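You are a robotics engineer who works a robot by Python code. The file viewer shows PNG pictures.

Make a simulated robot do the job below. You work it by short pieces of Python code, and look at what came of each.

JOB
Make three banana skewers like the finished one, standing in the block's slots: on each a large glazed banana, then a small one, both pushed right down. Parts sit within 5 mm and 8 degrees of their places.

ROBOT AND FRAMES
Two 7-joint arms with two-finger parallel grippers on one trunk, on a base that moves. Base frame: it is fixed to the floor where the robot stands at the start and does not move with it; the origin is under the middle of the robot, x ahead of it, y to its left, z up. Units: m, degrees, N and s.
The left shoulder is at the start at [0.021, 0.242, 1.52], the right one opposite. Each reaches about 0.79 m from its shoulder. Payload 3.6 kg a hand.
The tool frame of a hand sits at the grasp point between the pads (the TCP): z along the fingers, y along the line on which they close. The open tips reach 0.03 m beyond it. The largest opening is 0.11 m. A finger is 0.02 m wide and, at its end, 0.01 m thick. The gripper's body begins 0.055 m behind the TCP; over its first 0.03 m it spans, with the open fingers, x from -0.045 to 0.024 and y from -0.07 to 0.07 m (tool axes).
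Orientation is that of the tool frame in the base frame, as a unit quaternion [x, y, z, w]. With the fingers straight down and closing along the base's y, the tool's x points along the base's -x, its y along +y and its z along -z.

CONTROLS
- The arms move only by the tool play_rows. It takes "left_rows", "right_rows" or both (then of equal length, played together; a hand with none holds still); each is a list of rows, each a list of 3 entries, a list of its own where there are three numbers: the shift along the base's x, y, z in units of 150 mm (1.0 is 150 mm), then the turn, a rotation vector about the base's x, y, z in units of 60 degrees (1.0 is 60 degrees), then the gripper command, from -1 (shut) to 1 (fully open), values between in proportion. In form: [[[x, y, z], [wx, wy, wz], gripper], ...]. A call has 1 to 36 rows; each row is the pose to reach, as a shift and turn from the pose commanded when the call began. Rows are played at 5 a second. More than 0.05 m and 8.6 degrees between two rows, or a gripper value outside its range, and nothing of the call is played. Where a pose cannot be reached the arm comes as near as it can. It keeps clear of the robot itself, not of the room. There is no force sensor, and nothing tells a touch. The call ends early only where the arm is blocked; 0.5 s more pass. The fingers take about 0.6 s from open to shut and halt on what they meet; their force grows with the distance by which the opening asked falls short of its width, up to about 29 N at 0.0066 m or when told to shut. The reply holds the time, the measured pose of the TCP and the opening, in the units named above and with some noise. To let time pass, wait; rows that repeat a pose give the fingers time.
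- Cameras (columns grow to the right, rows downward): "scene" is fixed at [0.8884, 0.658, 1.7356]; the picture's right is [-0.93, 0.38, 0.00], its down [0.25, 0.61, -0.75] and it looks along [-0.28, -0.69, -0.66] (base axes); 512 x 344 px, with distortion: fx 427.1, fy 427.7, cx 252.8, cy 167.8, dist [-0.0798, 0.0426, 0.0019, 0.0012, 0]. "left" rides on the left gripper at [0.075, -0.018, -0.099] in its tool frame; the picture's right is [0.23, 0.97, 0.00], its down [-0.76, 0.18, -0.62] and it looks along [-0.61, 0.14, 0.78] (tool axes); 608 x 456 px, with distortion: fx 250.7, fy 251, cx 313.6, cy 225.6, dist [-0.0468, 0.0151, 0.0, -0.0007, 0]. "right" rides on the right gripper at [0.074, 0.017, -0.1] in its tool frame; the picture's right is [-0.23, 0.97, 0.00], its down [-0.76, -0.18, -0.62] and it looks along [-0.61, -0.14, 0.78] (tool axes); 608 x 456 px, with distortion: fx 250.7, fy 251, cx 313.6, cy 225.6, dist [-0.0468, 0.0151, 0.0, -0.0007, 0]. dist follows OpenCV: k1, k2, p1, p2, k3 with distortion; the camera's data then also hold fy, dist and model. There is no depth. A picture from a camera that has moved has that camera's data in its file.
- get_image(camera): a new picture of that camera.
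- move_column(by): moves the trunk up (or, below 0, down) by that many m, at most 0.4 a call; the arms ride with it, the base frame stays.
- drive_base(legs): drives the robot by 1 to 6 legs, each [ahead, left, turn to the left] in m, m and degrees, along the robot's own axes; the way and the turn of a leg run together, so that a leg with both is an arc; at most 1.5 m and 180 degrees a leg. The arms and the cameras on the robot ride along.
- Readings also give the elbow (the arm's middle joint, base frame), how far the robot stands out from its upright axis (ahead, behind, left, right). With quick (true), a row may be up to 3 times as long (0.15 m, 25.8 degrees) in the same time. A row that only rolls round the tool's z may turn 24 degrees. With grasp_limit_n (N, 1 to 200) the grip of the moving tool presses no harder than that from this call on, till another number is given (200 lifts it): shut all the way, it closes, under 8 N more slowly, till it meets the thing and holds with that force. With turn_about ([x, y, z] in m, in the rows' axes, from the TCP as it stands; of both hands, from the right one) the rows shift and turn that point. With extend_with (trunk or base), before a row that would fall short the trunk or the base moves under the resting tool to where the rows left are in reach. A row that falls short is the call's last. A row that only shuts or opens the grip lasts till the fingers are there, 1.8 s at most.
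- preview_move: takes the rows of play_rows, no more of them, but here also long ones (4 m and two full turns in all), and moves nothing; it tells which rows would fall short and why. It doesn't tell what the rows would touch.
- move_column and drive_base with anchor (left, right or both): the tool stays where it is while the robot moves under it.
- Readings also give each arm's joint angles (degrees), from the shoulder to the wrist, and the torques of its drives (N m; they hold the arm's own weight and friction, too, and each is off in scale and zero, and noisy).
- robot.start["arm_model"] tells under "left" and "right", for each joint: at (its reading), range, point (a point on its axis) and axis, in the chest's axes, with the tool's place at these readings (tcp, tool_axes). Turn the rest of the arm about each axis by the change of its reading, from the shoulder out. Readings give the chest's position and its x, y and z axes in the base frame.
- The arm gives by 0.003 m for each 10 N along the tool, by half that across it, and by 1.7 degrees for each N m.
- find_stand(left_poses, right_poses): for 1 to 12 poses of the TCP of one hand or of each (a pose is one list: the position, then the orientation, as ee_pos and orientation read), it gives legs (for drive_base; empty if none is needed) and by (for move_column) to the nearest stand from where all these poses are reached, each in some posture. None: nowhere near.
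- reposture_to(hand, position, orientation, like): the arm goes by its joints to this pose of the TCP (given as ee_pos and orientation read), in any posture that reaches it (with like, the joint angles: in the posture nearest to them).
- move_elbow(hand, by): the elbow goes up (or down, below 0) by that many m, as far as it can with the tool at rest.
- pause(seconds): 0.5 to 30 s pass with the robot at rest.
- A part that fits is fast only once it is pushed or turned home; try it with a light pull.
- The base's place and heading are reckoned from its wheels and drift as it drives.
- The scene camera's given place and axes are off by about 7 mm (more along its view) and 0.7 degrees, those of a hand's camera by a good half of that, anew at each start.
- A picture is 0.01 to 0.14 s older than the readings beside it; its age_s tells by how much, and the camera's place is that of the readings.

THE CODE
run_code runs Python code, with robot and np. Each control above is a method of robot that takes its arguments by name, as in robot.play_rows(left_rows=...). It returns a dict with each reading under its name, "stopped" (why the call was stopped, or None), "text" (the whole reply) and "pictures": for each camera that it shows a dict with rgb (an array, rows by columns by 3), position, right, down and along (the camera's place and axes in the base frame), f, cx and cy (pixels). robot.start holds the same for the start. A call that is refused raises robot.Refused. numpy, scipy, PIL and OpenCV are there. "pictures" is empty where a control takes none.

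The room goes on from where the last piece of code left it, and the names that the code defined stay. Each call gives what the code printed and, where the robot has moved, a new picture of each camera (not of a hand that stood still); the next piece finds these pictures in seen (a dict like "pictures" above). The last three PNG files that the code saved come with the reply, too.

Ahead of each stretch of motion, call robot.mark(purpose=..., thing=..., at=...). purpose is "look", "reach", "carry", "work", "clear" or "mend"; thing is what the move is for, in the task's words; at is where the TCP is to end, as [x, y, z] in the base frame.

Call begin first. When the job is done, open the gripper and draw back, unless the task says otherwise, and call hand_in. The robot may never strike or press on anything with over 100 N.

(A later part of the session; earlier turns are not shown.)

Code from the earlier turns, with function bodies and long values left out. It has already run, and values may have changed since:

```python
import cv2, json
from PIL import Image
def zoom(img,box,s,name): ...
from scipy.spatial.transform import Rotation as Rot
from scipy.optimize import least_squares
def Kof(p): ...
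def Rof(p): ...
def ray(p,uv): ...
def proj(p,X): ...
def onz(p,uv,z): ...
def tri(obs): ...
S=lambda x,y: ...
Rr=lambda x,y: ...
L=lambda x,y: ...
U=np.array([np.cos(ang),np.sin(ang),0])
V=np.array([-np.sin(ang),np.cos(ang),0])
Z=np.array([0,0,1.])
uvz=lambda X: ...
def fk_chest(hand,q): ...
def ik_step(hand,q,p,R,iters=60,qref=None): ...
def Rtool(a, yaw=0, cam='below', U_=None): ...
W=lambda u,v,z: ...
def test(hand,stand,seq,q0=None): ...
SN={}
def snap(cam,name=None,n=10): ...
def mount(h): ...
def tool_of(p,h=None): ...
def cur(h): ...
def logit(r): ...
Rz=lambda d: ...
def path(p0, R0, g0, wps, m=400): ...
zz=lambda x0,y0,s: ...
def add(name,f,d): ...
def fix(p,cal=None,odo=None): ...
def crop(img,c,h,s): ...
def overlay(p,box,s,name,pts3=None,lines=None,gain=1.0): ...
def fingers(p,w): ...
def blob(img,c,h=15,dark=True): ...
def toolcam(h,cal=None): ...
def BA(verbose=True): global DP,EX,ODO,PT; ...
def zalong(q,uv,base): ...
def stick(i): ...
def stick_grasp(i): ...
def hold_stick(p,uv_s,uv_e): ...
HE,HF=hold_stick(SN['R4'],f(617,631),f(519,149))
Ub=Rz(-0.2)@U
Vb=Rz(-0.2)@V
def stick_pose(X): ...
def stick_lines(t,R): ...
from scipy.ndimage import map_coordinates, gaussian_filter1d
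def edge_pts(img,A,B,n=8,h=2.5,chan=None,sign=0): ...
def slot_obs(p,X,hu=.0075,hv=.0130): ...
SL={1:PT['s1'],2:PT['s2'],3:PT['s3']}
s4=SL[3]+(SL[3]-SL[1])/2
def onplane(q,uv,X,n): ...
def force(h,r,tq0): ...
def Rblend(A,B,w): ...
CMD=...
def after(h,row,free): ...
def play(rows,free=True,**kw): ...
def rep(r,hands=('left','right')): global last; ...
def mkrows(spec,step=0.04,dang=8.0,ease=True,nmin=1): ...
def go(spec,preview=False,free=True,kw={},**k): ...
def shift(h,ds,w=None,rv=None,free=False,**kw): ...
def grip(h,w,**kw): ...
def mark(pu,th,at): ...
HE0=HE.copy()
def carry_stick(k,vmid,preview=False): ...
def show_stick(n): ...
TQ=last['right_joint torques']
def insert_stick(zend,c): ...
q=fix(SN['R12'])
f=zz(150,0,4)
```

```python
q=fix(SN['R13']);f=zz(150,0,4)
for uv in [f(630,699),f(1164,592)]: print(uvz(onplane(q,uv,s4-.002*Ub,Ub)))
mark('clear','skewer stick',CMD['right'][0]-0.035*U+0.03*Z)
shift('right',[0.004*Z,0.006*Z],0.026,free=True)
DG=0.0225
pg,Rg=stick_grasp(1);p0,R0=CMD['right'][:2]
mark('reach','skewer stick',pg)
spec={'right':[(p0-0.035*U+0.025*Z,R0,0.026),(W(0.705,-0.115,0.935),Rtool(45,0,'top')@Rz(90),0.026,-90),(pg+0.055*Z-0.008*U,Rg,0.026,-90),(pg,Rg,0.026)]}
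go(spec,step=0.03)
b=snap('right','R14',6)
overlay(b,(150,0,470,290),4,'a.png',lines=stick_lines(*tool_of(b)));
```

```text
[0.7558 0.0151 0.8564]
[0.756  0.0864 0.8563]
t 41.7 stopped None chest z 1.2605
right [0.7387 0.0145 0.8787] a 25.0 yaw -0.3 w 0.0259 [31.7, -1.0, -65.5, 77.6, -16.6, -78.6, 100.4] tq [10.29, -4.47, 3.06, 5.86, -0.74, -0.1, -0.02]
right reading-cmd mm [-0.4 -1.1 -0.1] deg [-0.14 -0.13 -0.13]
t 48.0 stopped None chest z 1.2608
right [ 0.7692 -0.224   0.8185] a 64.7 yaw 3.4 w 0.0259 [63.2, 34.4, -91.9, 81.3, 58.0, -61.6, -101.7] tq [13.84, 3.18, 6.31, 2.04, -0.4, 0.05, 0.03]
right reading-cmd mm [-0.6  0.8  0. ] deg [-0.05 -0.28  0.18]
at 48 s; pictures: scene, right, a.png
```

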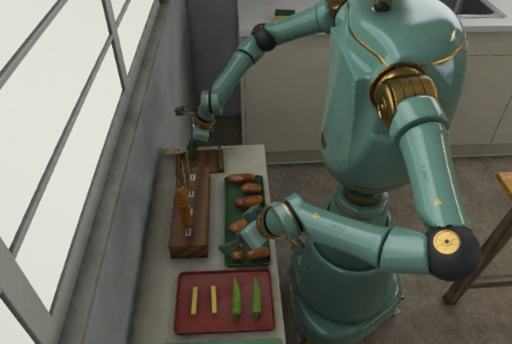

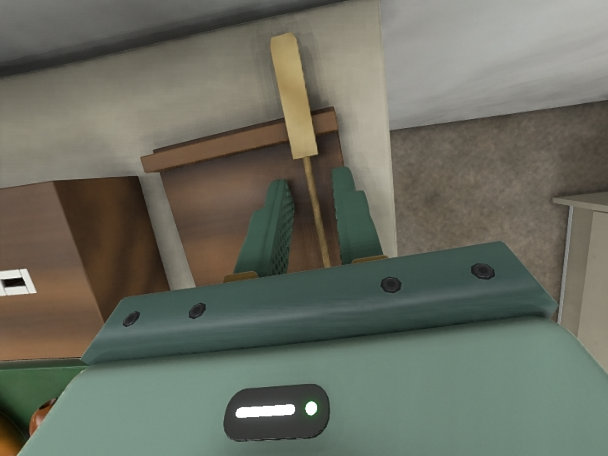

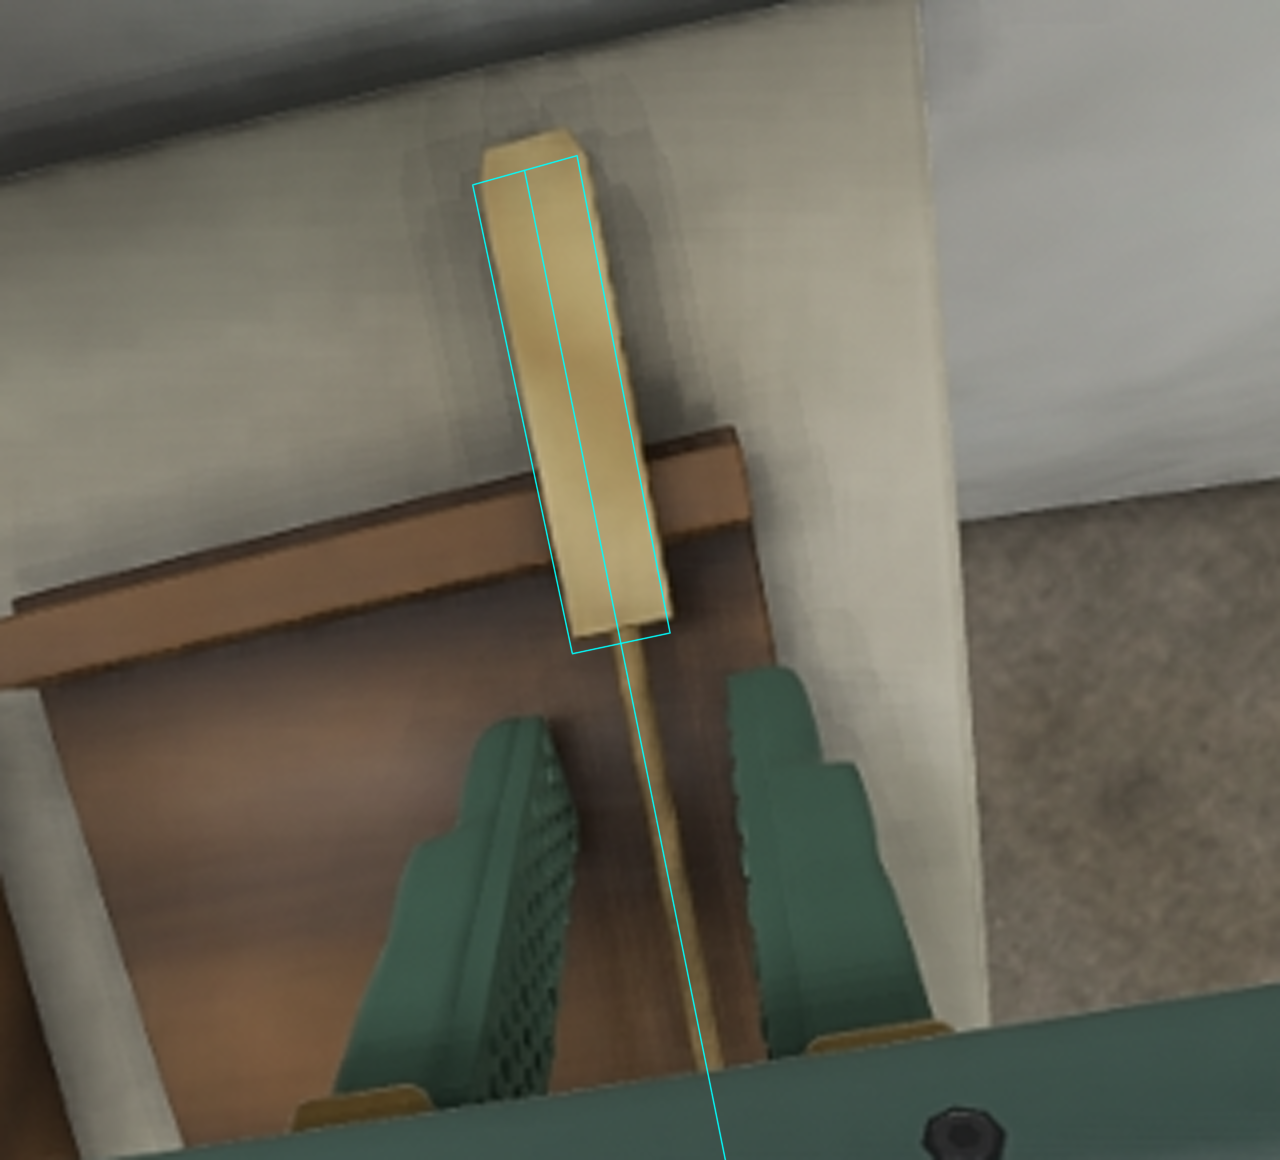

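```python
shift('right',[-0.0003*V],0)
b=snap('right','R15',4)
HE=HE0+0.0008*HF[:,0]
overlay(b,(150,0,470,290),4,'c.png',lines=stick_lines(*tool_of(b)))
assert 0.0015<last['right_grip_width']<0.005
carry_stick(1,-0.175)
TQ=last['right_joint torques']
show_stick('16')
```

```text
t 48.5 stopped None chest z 1.2608
right [ 0.7695 -0.2241  0.818 ] a 64.8 yaw 3.4 w 0.0029 [63.2, 34.3, -91.9, 81.2, 58.0, -61.5, -101.8] tq [14.39, 2.4, 6.31, 1.92, -0.34, 0.1, 0.0]
right reading-cmd mm [-0.2  0.9 -0.5] deg [-0.05 -0.21  0.15]
t 54.4 stopped None chest z 1.2606
right [ 0.7378 -0.0571  0.9364] a 25.3 yaw 0.2 w 0.0029 [27.6, 9.9, -56.4, 99.8, -7.8, -82.9, 87.6] tq [9.27, -2.79, 3.42, 6.01, -0.66, -0.01, -0.04]
right reading-cmd mm [-0.7 -0.2 -0.4] deg [0.07 0.19 0.21]
at 54 s; pictures: scene, right, c.png, a.png, b.png
```

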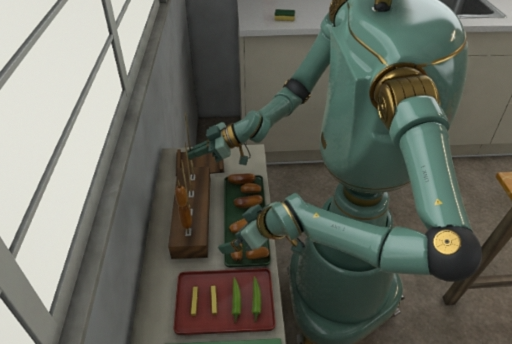

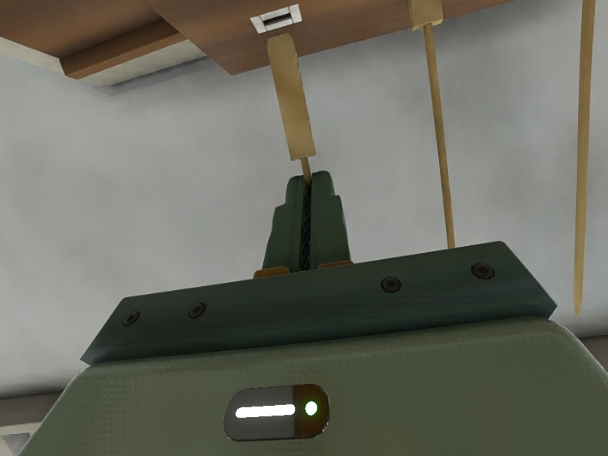

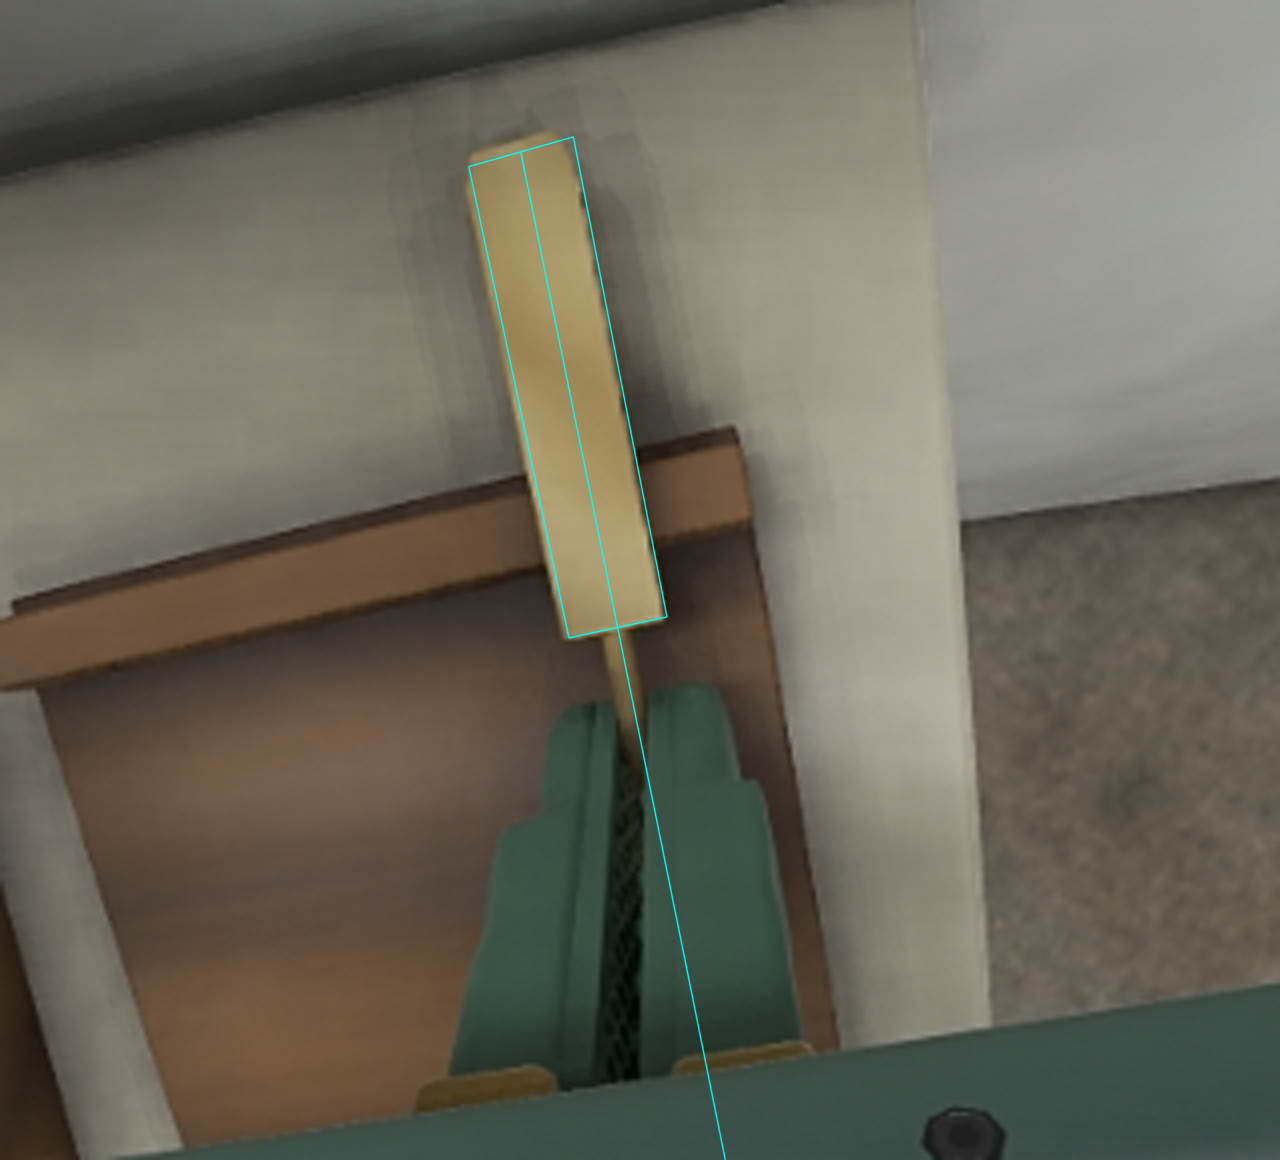

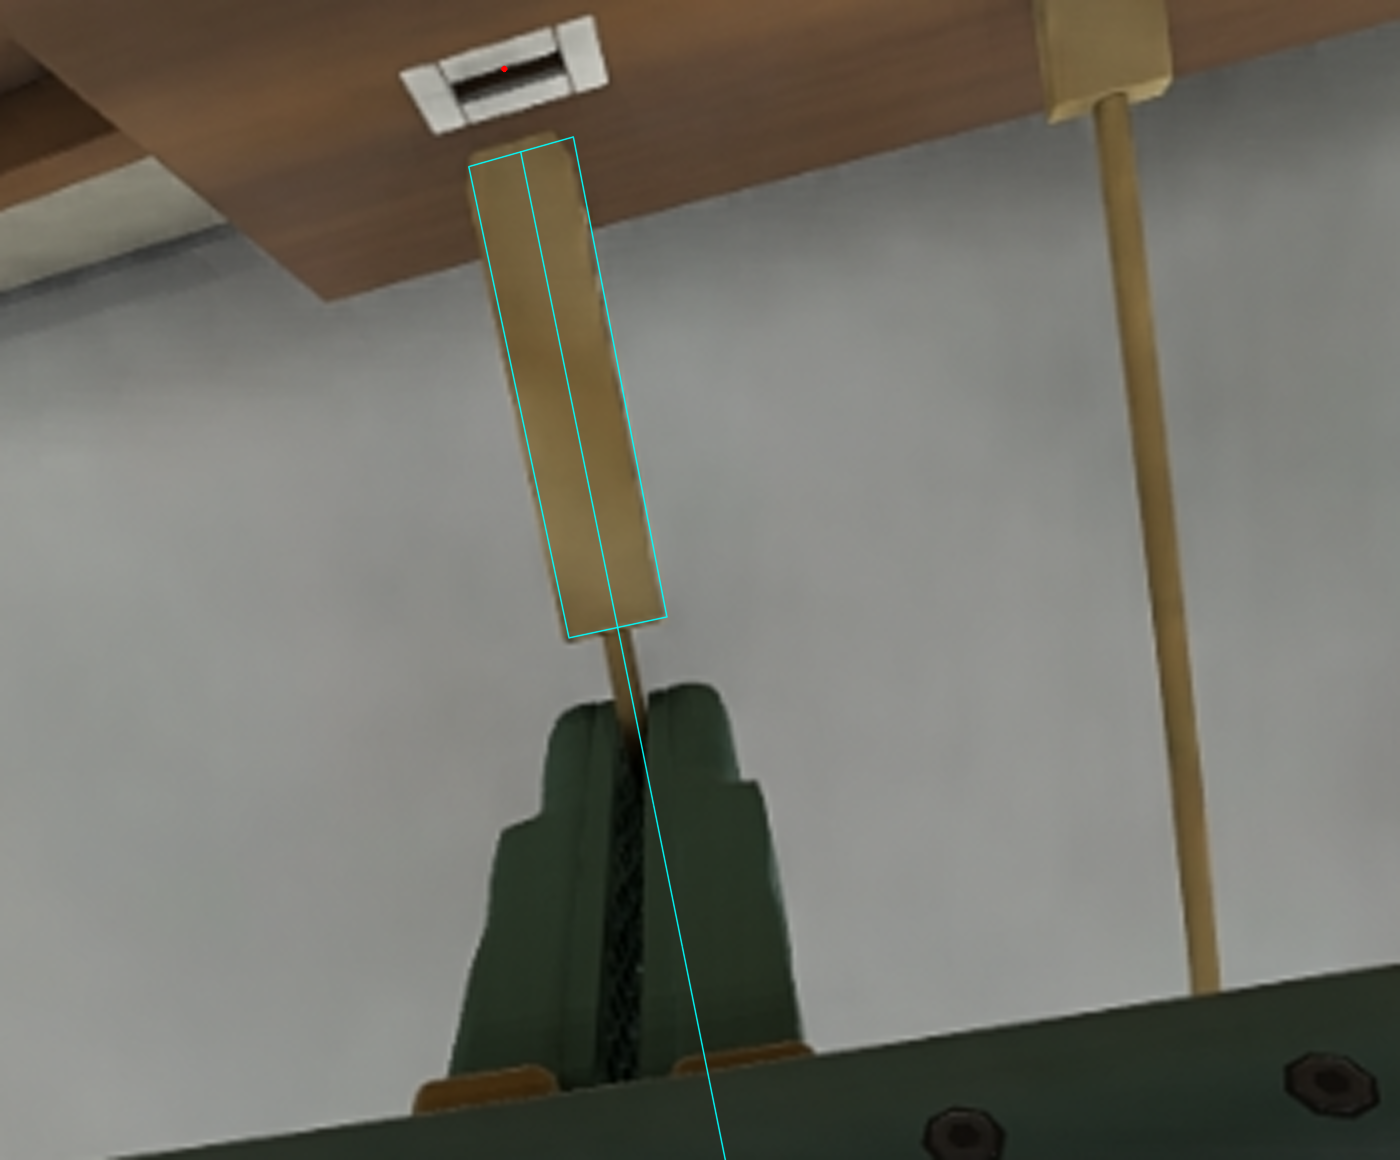

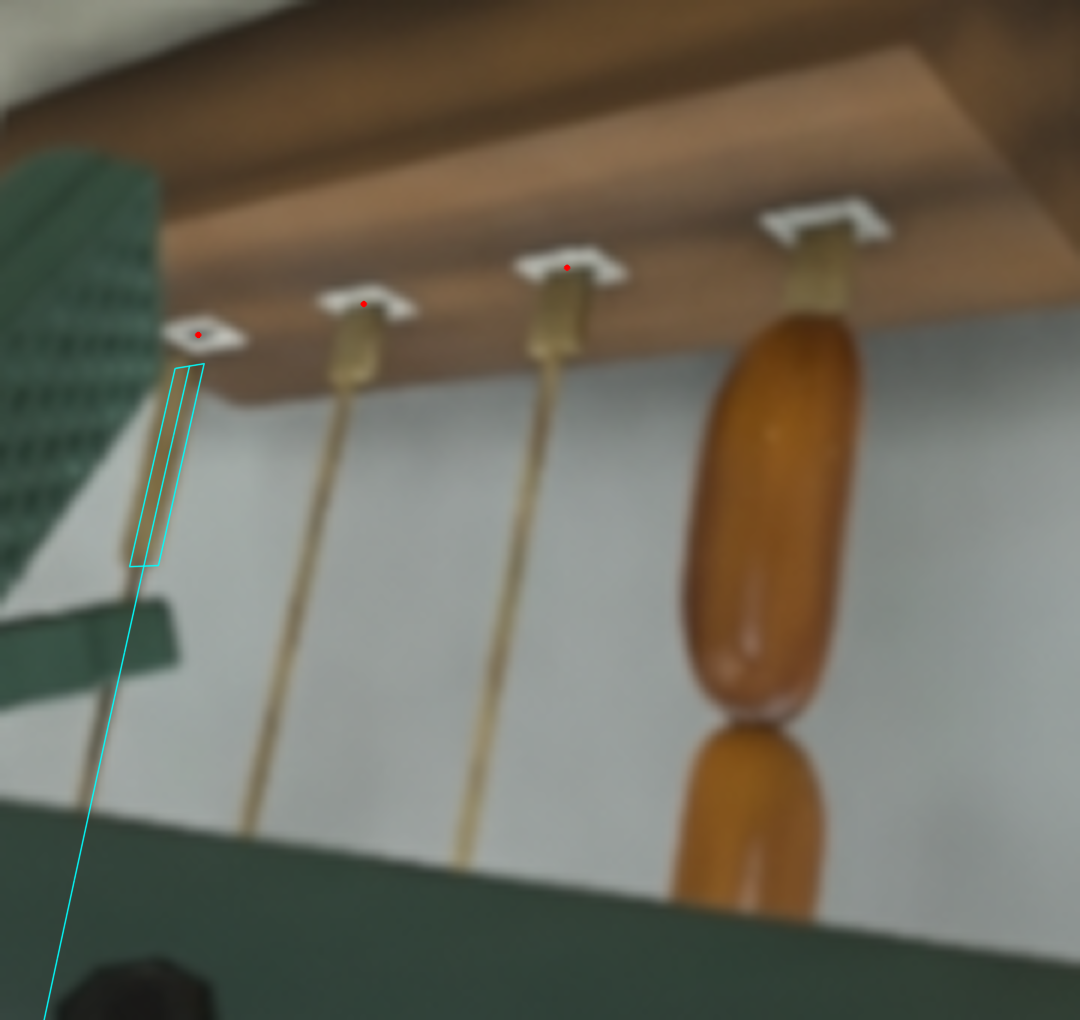

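```python
def ridge(p,A,B,n=15,h=5,chan=None):
    # centre line of a thin rod between pixels A and B: fitted end points
    g=p['rgb'].astype(float);g=(g[...,0]-g[...,2]) if chan is None else chan(g)
    A=np.array(A,float);B=np.array(B,float);d=(B-A)/np.linalg.norm(B-A);nv=np.array([-d[1],d[0]]);s=np.arange(-h,h+.01,.1);ts=np.linspace(0,1,n);o=[]
    for t in ts:
        P=A+(B-A)*t+s[:,None]*nv;v=map_coordinates(g,[P[:,1],P[:,0]],order=3,mode='nearest')
        v=v-np.linspace(v[:5].mean(),v[-5:].mean(),len(v));v=np.clip(v-.25*v.max(),0,None);o.append((v*s).sum()/v.sum())
    c=np.polyfit(ts,o,1);return A+nv*c[1],B+nv*(c[0]+c[1])
a=SN['L16'];b=SN['R16'];fa=zz(180,110,6);fb=zz(150,0,4)
# same left view as L2: use its calibrated pose
print('view shift',cv2.phaseCorrelate(SN['L2']['rgb'][20:150,300:480].mean(2),a['rgb'][20:150,300:480].mean(2)))
qa=fix(SN['L2'])
for k,(A,B) in {1:((109,690),(88,800)),2:((338,410),(252,820)),3:((547,380),(466,850))}.items():
    A,B=ridge(a,fa(*A),fa(*B),h=4)
    print(k,[uvz(onplane(qa,x,SL[k],Vb)) for x in(A,B)])
A,B=ridge(a,fa(172,400),fa(143,540),h=6);print('handle',[uvz(onplane(qa,x,SL[1],Vb)) for x in(A,B)])
a=SN['L11'];A,B=ridge(a,fa(345,380),fa(314,540),h=6);print('handle 2',[uvz(onplane(qa,x,SL[2],Vb)) for x in(A,B)])
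a=SN['L5'];f5=zz(200,110,6);A,B=ridge(a,f5(440,350),f5(410,535),h=7);print('handle 3',[uvz(onplane(qa,x,SL[3]+.001*V,Vb)) for x in(A,B)])
for k in SL: print(k,uvz(SL[k]),proj(qa,SL[k]),slot_obs(SN['L2'],SL[k],.008,.0132)[:2])
```

```text
view shift ((-0.06539143597029806, 0.9680865277401125), 0.9757801452713162)
1 [array([ 0.7546, -0.0566,  0.9425]), array([ 0.7545, -0.0566,  0.9732])]
2 [array([0.7568, 0.0156, 0.8656]), array([0.7549, 0.0156, 0.9733])]
3 [array([0.7576, 0.0876, 0.8638]), array([0.758 , 0.0876, 0.9742])]
handle [array([ 0.7542, -0.0566,  0.8573]), array([ 0.7546, -0.0566,  0.899 ])]
handle 2 [array([0.756 , 0.0156, 0.8574]), array([0.7565, 0.0156, 0.9008])]
handle 3 [array([0.7588, 0.0886, 0.8559]), array([0.7585, 0.0886, 0.9013])]
1 [ 0.7576 -0.0566  0.8351] [212.9339 165.1016] (array([213.2295, 165.0245]), array([ 0.2957, -0.0771]))
2 [0.7577 0.0156 0.8349] [240.6749 160.0199] (array([240.6325, 160.0544]), array([-0.0424,  0.0344]))
3 [0.758  0.0876 0.8348] [274.7613 154.0527] (array([274.6148, 154.1046]), array([-0.1465,  0.0519]))
at 54 s; pictures: none, as the robot has not moved
```

```python
a=SN['L11'];A,B=ridge(a,fa(283,695),fa(258,820),h=4);print('rod 2',[uvz(onplane(qa,x,SL[2],Vb)) for x in(A,B)])
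a=SN['L5'];A,B=ridge(a,f5(374,715),f5(347,860),h=4);print('rod 3',[uvz(onplane(qa,x,SL[3]+.001*V,Vb)) for x in(A,B)])
a=SN['L6'];A,B=ridge(a,f5(377,610),f5(327,850),h=4);print('rod 3 in',[uvz(onplane(qa,x,SL[3],Vb)) for x in(A,B)])
def edge_line(img,A,B,sign,h=2.5,chan=None,n=9,lo=.15,hi=.85):
    g=img.astype(float);g=g[...,2] if chan is None else chan(g)
    d=(B-A)/np.linalg.norm(B-A);nv=np.array([-d[1],d[0]]);s=np.arange(-h,h+.01,.05);out=[]
    for t in np.linspace(lo,hi,n):
        c=A+(B-A)*t;P=c+s[:,None]*nv;v=map_coordinates(g,[P[:,1],P[:,0]],order=3,mode='nearest');dv=sign*np.gradient(gaussian_filter1d(v,6,mode='nearest'))
        out.append(c+nv*s[np.argmax(dv)])
    return np.array(out)
def frame_pts(p,C,h=2.0):
    C=np.array(C);c=C.mean(0);E=[]
    for i in range(4):
        P,Q=C[i],C[(i+1)%4];d=Q-P;nv=np.array([-d[1],d[0]]);E.append(edge_line(p['rgb'],P,Q,1 if nv@(c-P)>0 else -1,h))
    return E
def line_res(q,pts,X,d):
    # pixel distances of image points from the 3D line X+t d
    o=np.array(q['position']);n=np.cross(X-o,d);n/=np.linalg.norm(n)
    return np.array([ray(q,x)[1]@n for x in pts])*q['f']
def moved(q,x):
    q=dict(q);q['position']=np.array(q['position'])+x[:3];q['right'],q['down'],q['along']=(Rot.from_rotvec(x[3:6]).as_matrix()@Rof(q)).T;return q
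def frame_res(q,E,X,hu,hv):
    # edges in order: near, left(+v), far, right(-v)
    return np.concatenate([line_res(q,E[0],X-hu*Ub,Vb),line_res(q,E[1],X+hv*Vb,Ub),line_res(q,E[2],X+hu*Ub,Vb),line_res(q,E[3],X-hv*Vb,Ub)])
def frame_from(p,X,hu=.008,hv=.0133,sh=(0,0)):
    C=proj(fix(p),[X-hu*Ub-hv*Vb,X-hu*Ub+hv*Vb,X+hu*Ub+hv*Vb,X+hu*Ub-hv*Vb])+sh;return frame_pts(p,C)
FR={'R5':{k:frame_from(SN['R5'],SL[k],sh=(0,1.)) for k in(1,2,3)},'R11':{k:frame_from(SN['R11'],SL[k],sh=(0,1.)) for k in(1,2)},'R16':{1:frame_from(SN['R16'],SL[1],sh=(0,1.))}}
def res(x):
    out=[]
    for j,n in enumerate(FR):
        y=x[2+6*j:8+6*j];q=moved(fix(SN[n]),y)
        for k,E in FR[n].items(): out+=list(frame_res(q,E,SL[k],x[0],x[1])/.3)
        out+=list(y/np.r_[[.002]*3,[.003]*3])
    return np.array(out)
s=least_squares(res,np.r_[.008,.0133,np.zeros(18)],x_scale=.001,loss='soft_l1');print(s.x[:2],np.std(s.fun))
for j,n in enumerate(FR):
    y=s.x[2+6*j:8+6*j];t,R=tool_of(SN[n]);c=SN[n]['position'];Q=Rot.from_rotvec(y[3:]).as_matrix()
    he={'R5':HE0,'R11':HE0-.0014*HF[:,0],'R16':HE}[n];e=c+y[:3]+Q@(t+R@he-c)
    print(n,uvz(y[:3]),np.degrees(uvz(y[3:])),'handle end - slot',1000*uvz(e-SL[3-j]))
```

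```text
rod 2 [array([0.7566, 0.0156, 0.9413]), array([0.7566, 0.0156, 0.9731])]
rod 3 [array([0.7585, 0.0886, 0.9436]), array([0.7587, 0.0886, 0.9764])]
rod 3 in [array([0.7544, 0.0877, 0.9203]), array([0.7528, 0.0877, 0.975 ])]
[0.0075 0.0125] 0.6139588925143624
R5 [-0.0011  0.0003 -0.0004] [-0.057  -0.0592 -0.0579] handle end - slot [1.409  1.2594 9.4158]
R11 [ 0.0004  0.0001 -0.0005] [-0.0067  0.237   0.0091] handle end - slot [-0.5935 -0.372   9.2731]
R16 [-0.0007  0.0001 -0.0002] [ 0.0174 -0.0677  0.0027] handle end - slot [-1.9515  0.0393  9.5524]
at 54 s; pictures: none, as the robot has not moved
```

```python
shift('right',[0.0018*U-0.003*Z,0.0026*U-0.006*Z])
a=snap('left','L17',6);b=snap('right','R17',6)
A,B=ridge(a,fa(115,670),fa(88,800),h=4);print('rod',[uvz(onplane(qa,x,SL[1],Vb)) for x in(A,B)])
def pnp_frame(n,k):
    E=frame_from(SN[n],SL[k],.0075,.0125,sh=(0,.7))
    s=least_squares(lambda y:np.r_[frame_res(moved(fix(SN[n]),y),E,SL[k],.0075,.0125)/.3,y/np.r_[[.0015]*3,[.002]*3]],np.zeros(6),x_scale=.001,loss='soft_l1')
    y=s.x;t,R=tool_of(SN[n]);c=SN[n]['position'];e=c+y[:3]+Rot.from_rotvec(y[3:]).as_matrix()@(t+R@HE-c);print('handle end - slot',1000*uvz(e-SL[k]),uvz(y[:3]),np.std(s.fun))
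pnp_frame('R17',1)
overlay(b,(220,0,380,200),6,'a.png',pts3=list(SL.values()),lines=stick_lines(*tool_of(b)));
```

```text
t 55.2 stopped None chest z 1.2606
right [ 0.7422 -0.0567  0.9301] a 25.4 yaw 0.1 w 0.0029 [27.9, 9.8, -56.7, 98.1, -8.5, -81.6, 88.0] tq [10.28, -2.53, 3.27, 5.96, -0.7, 0.09, -0.02]
right reading-cmd mm [ 1.2  0.2 -0.7] deg [-0.02  0.25  0.17]
rod [array([ 0.7579, -0.0566,  0.9365]), array([ 0.7582, -0.0566,  0.9733])]
handle end - slot [-0.5315  0.7244  4.5669] [-0.0036  0.0005  0.0012] 1.2971494580216942
at 55 s; pictures: scene, right, a.png
```

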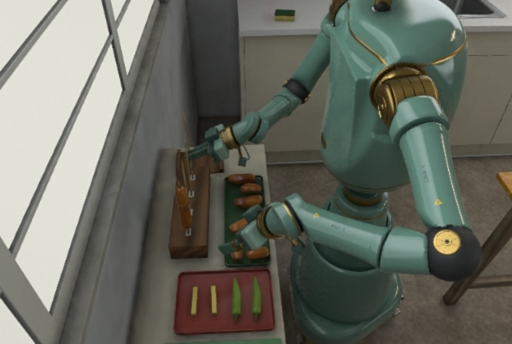

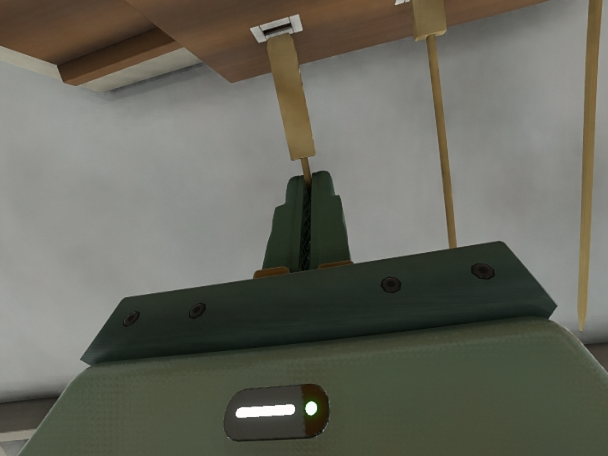

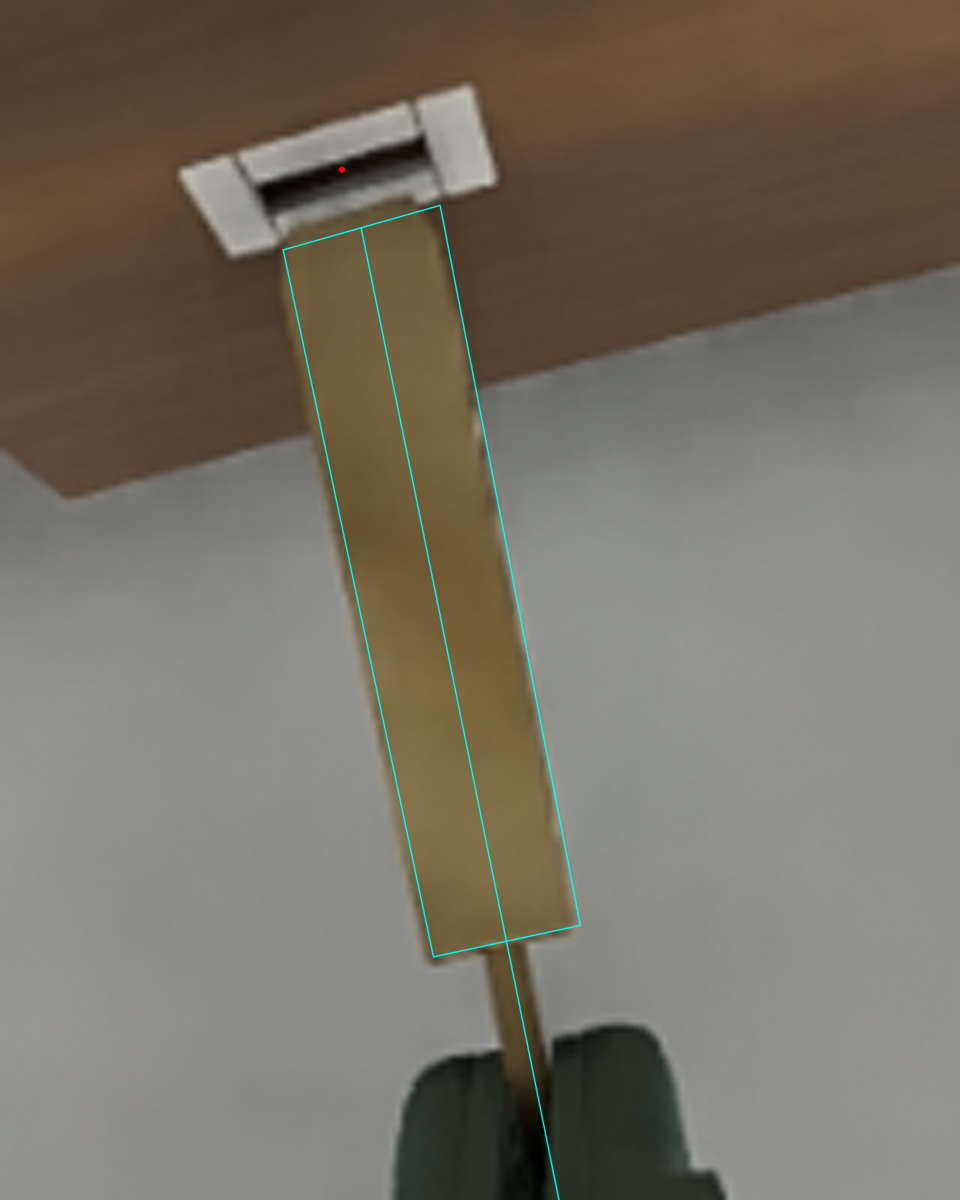

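```python
dz=CMD['right'][0][2]-0.883;mark('work','skewer stick',CMD['right'][0]-dz*Z)
shift('right',[-d*Z for d in(.003,.006,.010,.016,.024,.032,.039,.044,dz)]);print('force',force('right',last,TQ))
show_stick('18')
```

```text
t 57.3 stopped None chest z 1.2606
right [ 0.7416 -0.0568  0.8866] a 25.1 yaw 0.2 w 0.0029 [27.4, 10.1, -59.6, 90.5, -14.6, -75.0, 93.5] tq [6.05, -0.96, 2.39, 2.64, 0.23, 0.06, 0.0]
right reading-cmd mm [0.7 0.1 3.6] deg [ 0.15 -0.03  0.15]
force [-2.8919  0.0732  7.8821]
at 57 s; pictures: scene, right, a.png, b.png
```

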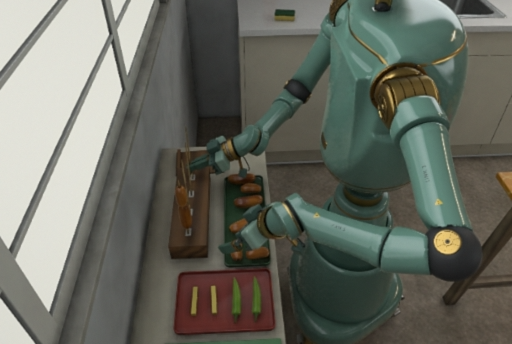

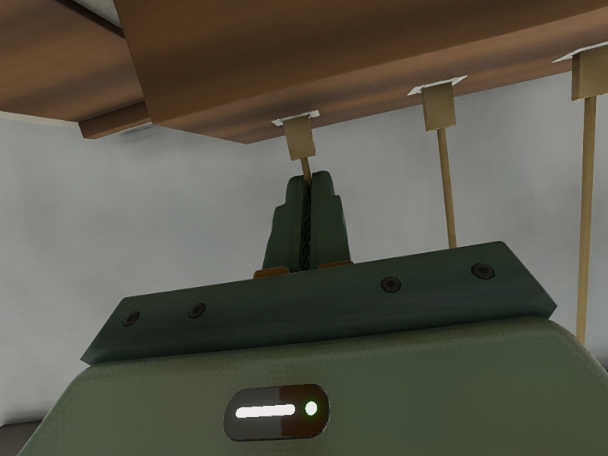

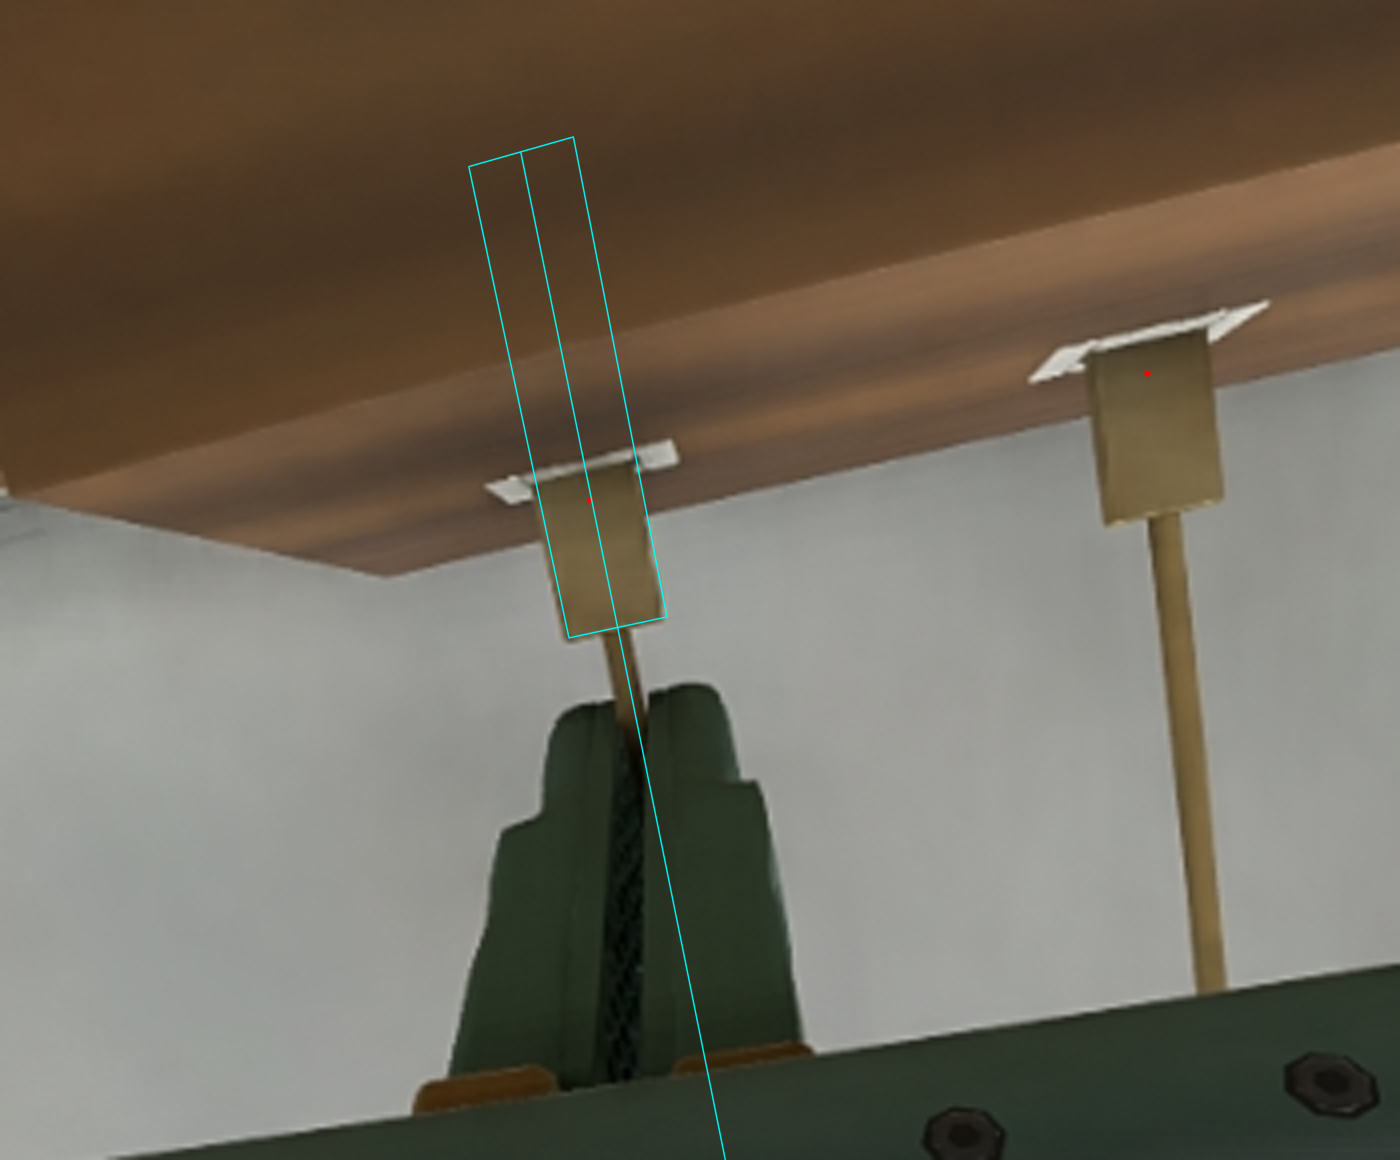

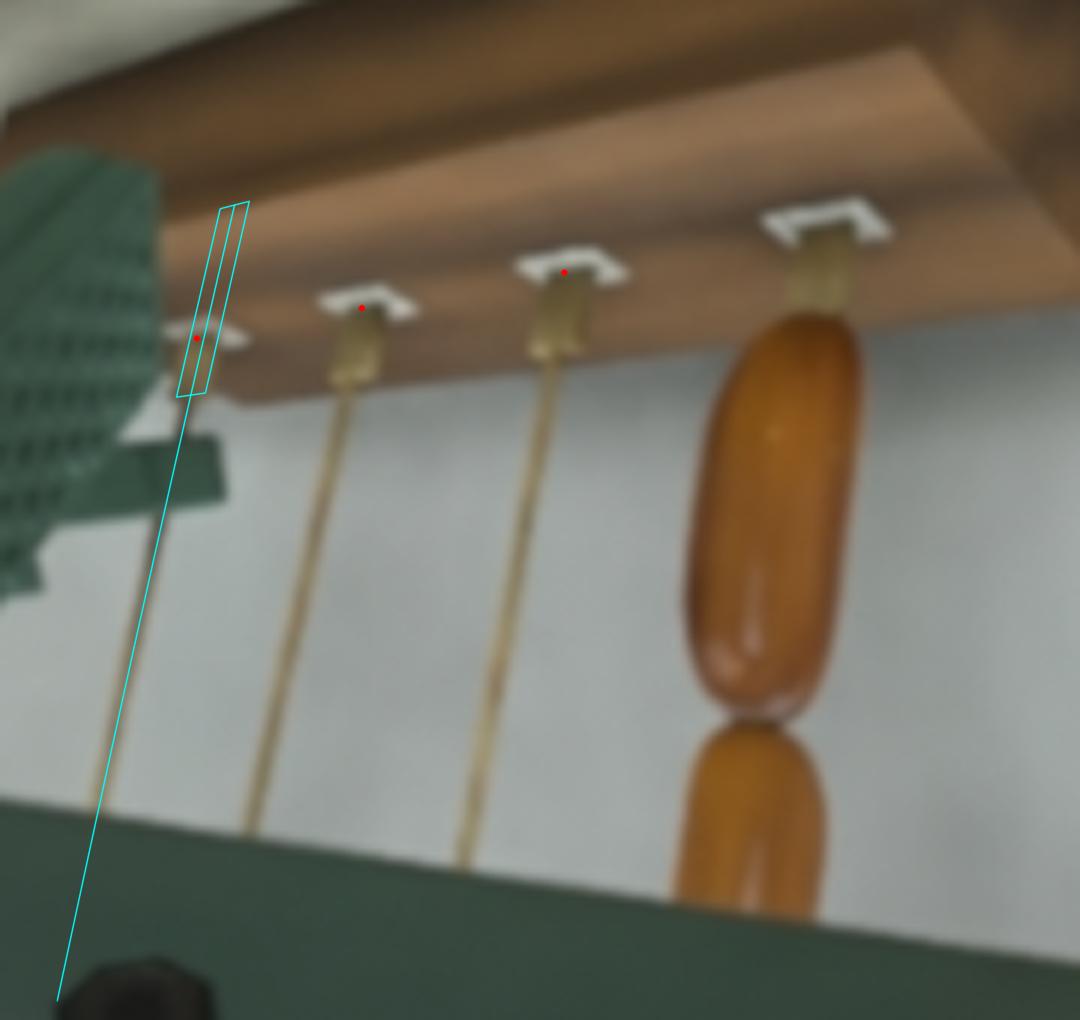

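```python
q=fix(SN['R18']);f=zz(150,0,4)
for uv in [f(615,630),f(1168,509)]: print(uvz(onplane(q,uv,s4-.002*Ub,Ub)))
zoom(SN['R0']['rgb'],(360,105,580,200),7,'a.png')
zoom(SN['L1']['rgb'],(235,0,500,140),6,'b.png')
t1=cv2.resize(SN['L2']['rgb'][0:130,55:335],None,fx=5,fy=5,interpolation=cv2.INTER_CUBIC)
t2=cv2.resize(SN['R2']['rgb'][255:345,60:235],None,fx=8,fy=8,interpolation=cv2.INTER_CUBIC)
Image.fromarray(np.vstack([t1,t2])).save('c.png')
```

```text
[ 0.7555 -0.0562  0.8561]
[0.7558 0.0158 0.8555]
at 57 s; pictures: a.png, b.png, c.png
```

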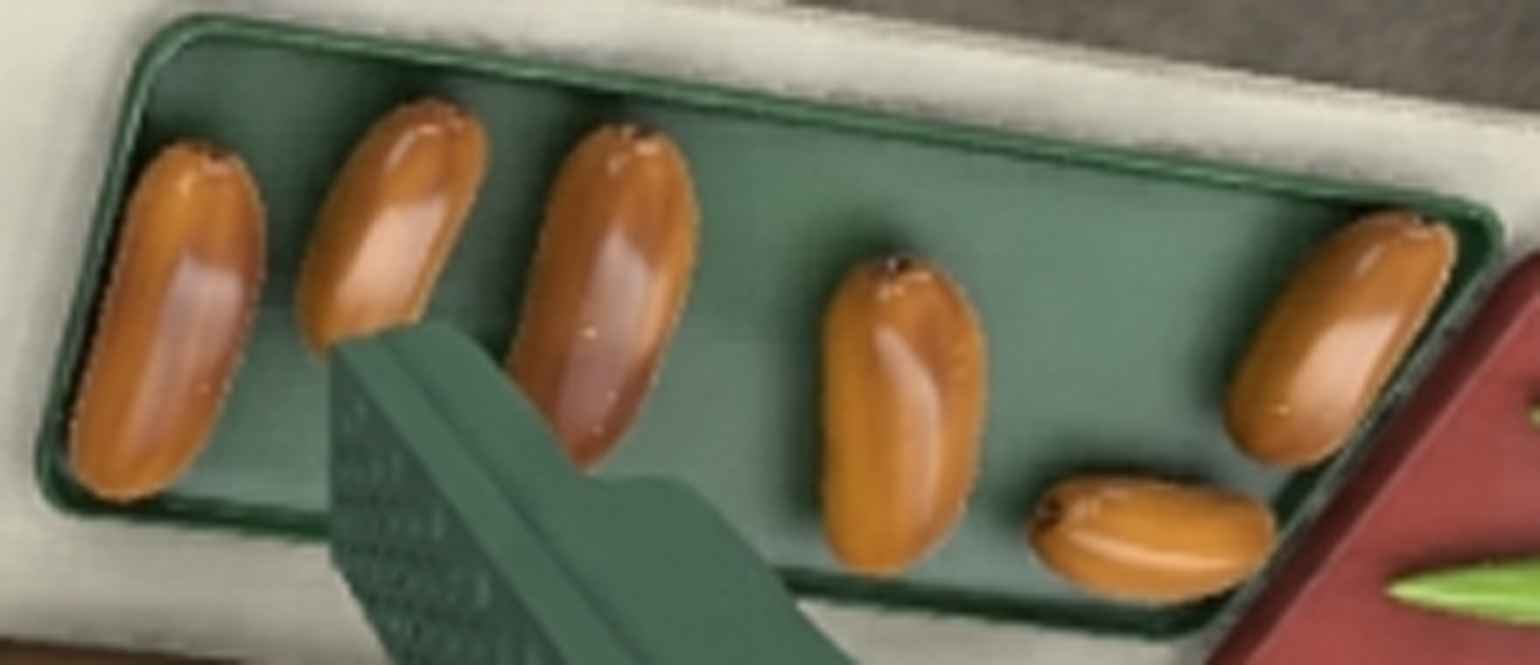

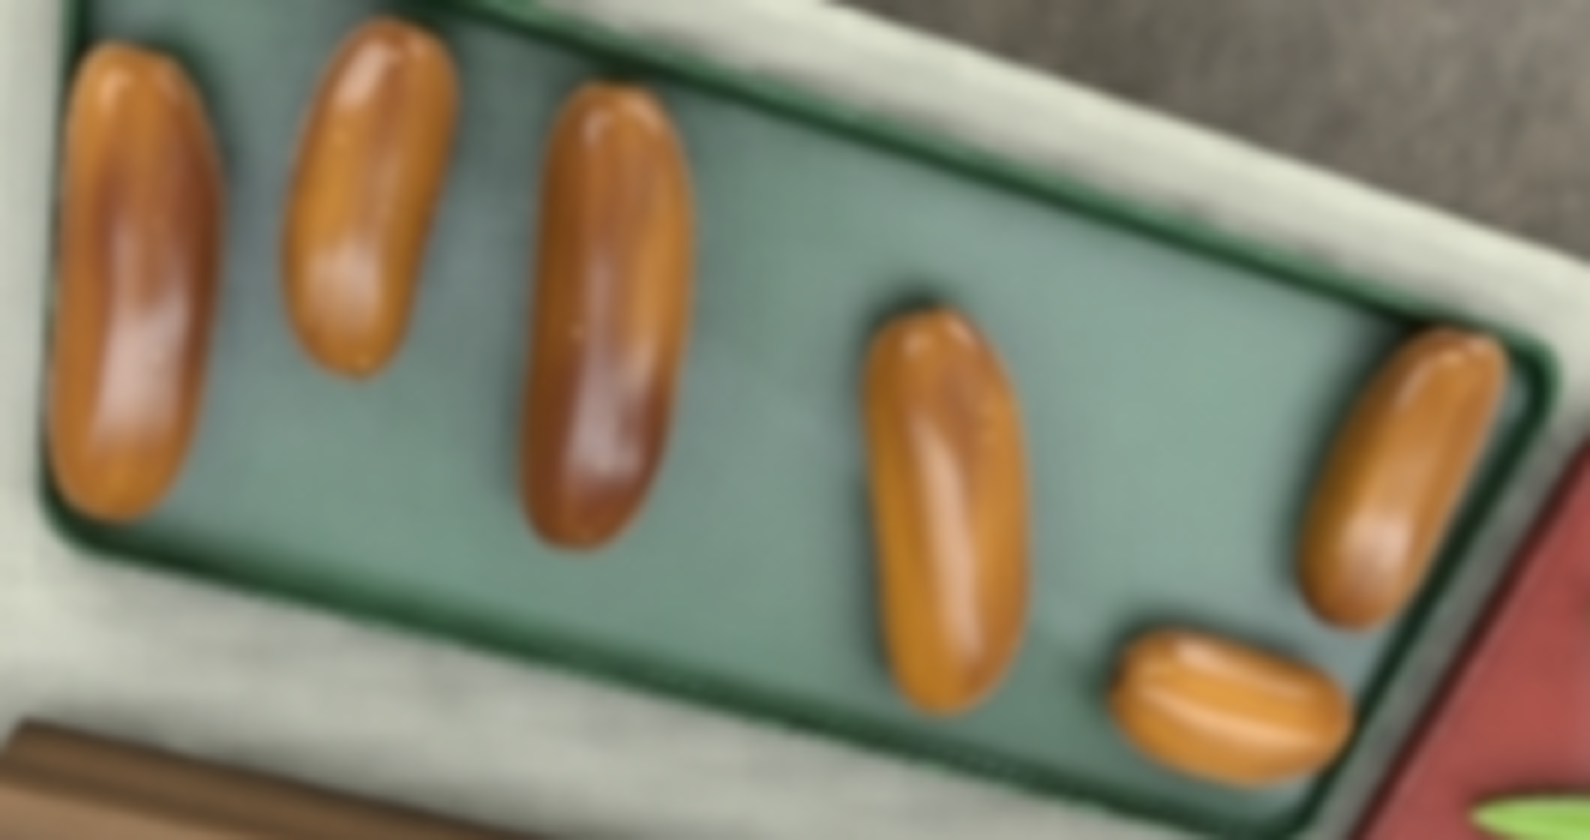

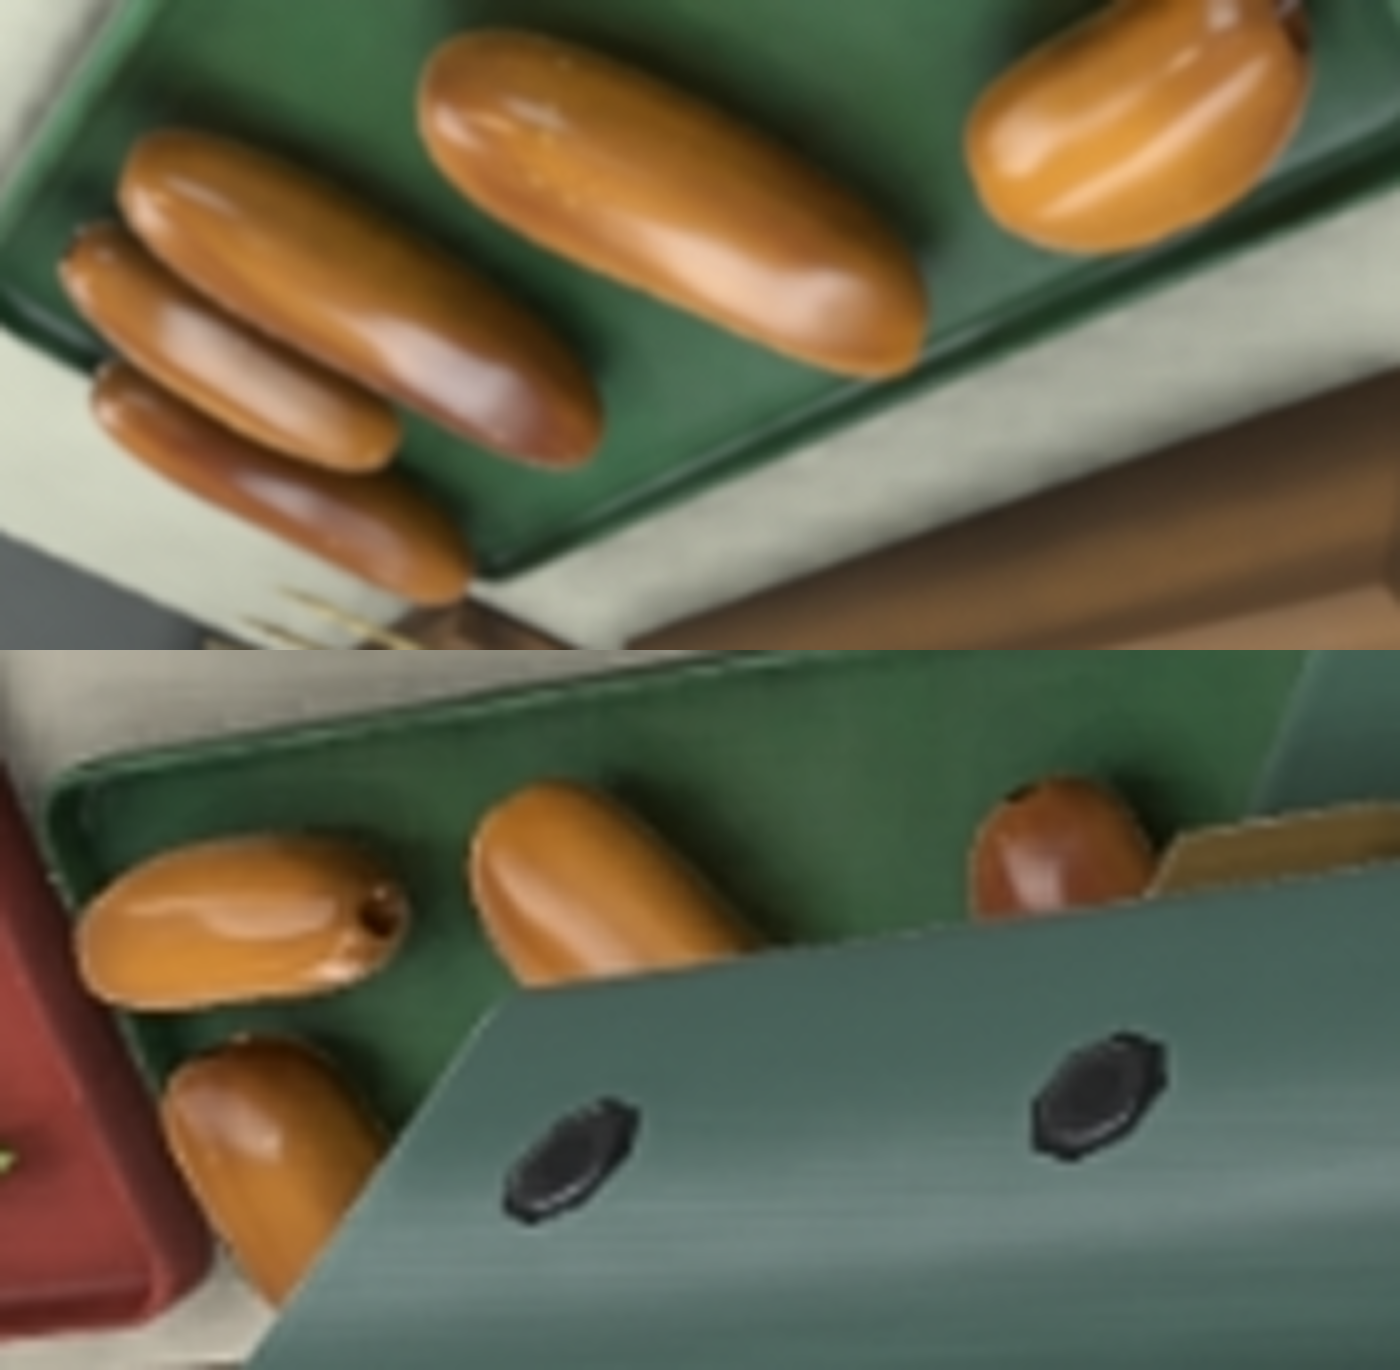

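```python
def rect(p,O,ex,ey,w,h,res=0.0003,q=None,gain=1.):
    q=q or fix(p);nx,ny=int(w/res),int(h/res);yy,xx=np.mgrid[:ny,:nx]
    X=O+(xx[...,None]-nx/2)*res*ex+(yy[...,None]-ny/2)*res*ey
    uv=proj(q,X.reshape(-1,3)).reshape(ny,nx,2).astype(np.float32)
    im=cv2.remap(p['rgb'],uv[...,0],uv[...,1],cv2.INTER_CUBIC);return np.clip(im*float(gain),0,255).astype(np.uint8)
def gridded(im,res,step=0.01,col=(255,255,255),al=.25):
    o=im.copy();ny,nx=im.shape[:2]
    for k in range(-40,41):
        x=int(round(nx/2+k*step/res));y=int(round(ny/2+k*step/res));c=(0,255,255) if k%5==0 else col
        cv2.line(o,(x,0),(x,ny),c,1);cv2.line(o,(0,y),(nx,y),c,1)
    return cv2.addWeighted(o,al,im,1-al,0)
def side(p,X,w,h,res=0.0003,q=None,gain=1.):
    q=q or fix(p);d=X-q['position'];d[2]=0;d/=np.linalg.norm(d);ex=np.cross(d,Z)
    return gridded(rect(p,X,ex,-Z,w,h,res,q,gain),res),ex
c=s4*[1,1,0]+0.94*Z
ims=[side(SN[n],c,.07,.22,.00025,gain=1.4)[0] for n in('R5','R6','R11','R12','L2','S0')]
Image.fromarray(np.hstack(ims)).save('a.png')
Image.fromarray(gridded(rect(SN['L1'],W(.60,.06,.80),-V,-U,.40,.16,.00025),.00025)).save('b.png')
Image.fromarray(gridded(rect(SN['R0'],W(.60,.06,.80),-V,-U,.40,.16,.00025),.00025)).save('c.png')
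```

```text
at 57 s; pictures: a.png, b.png, c.png
```

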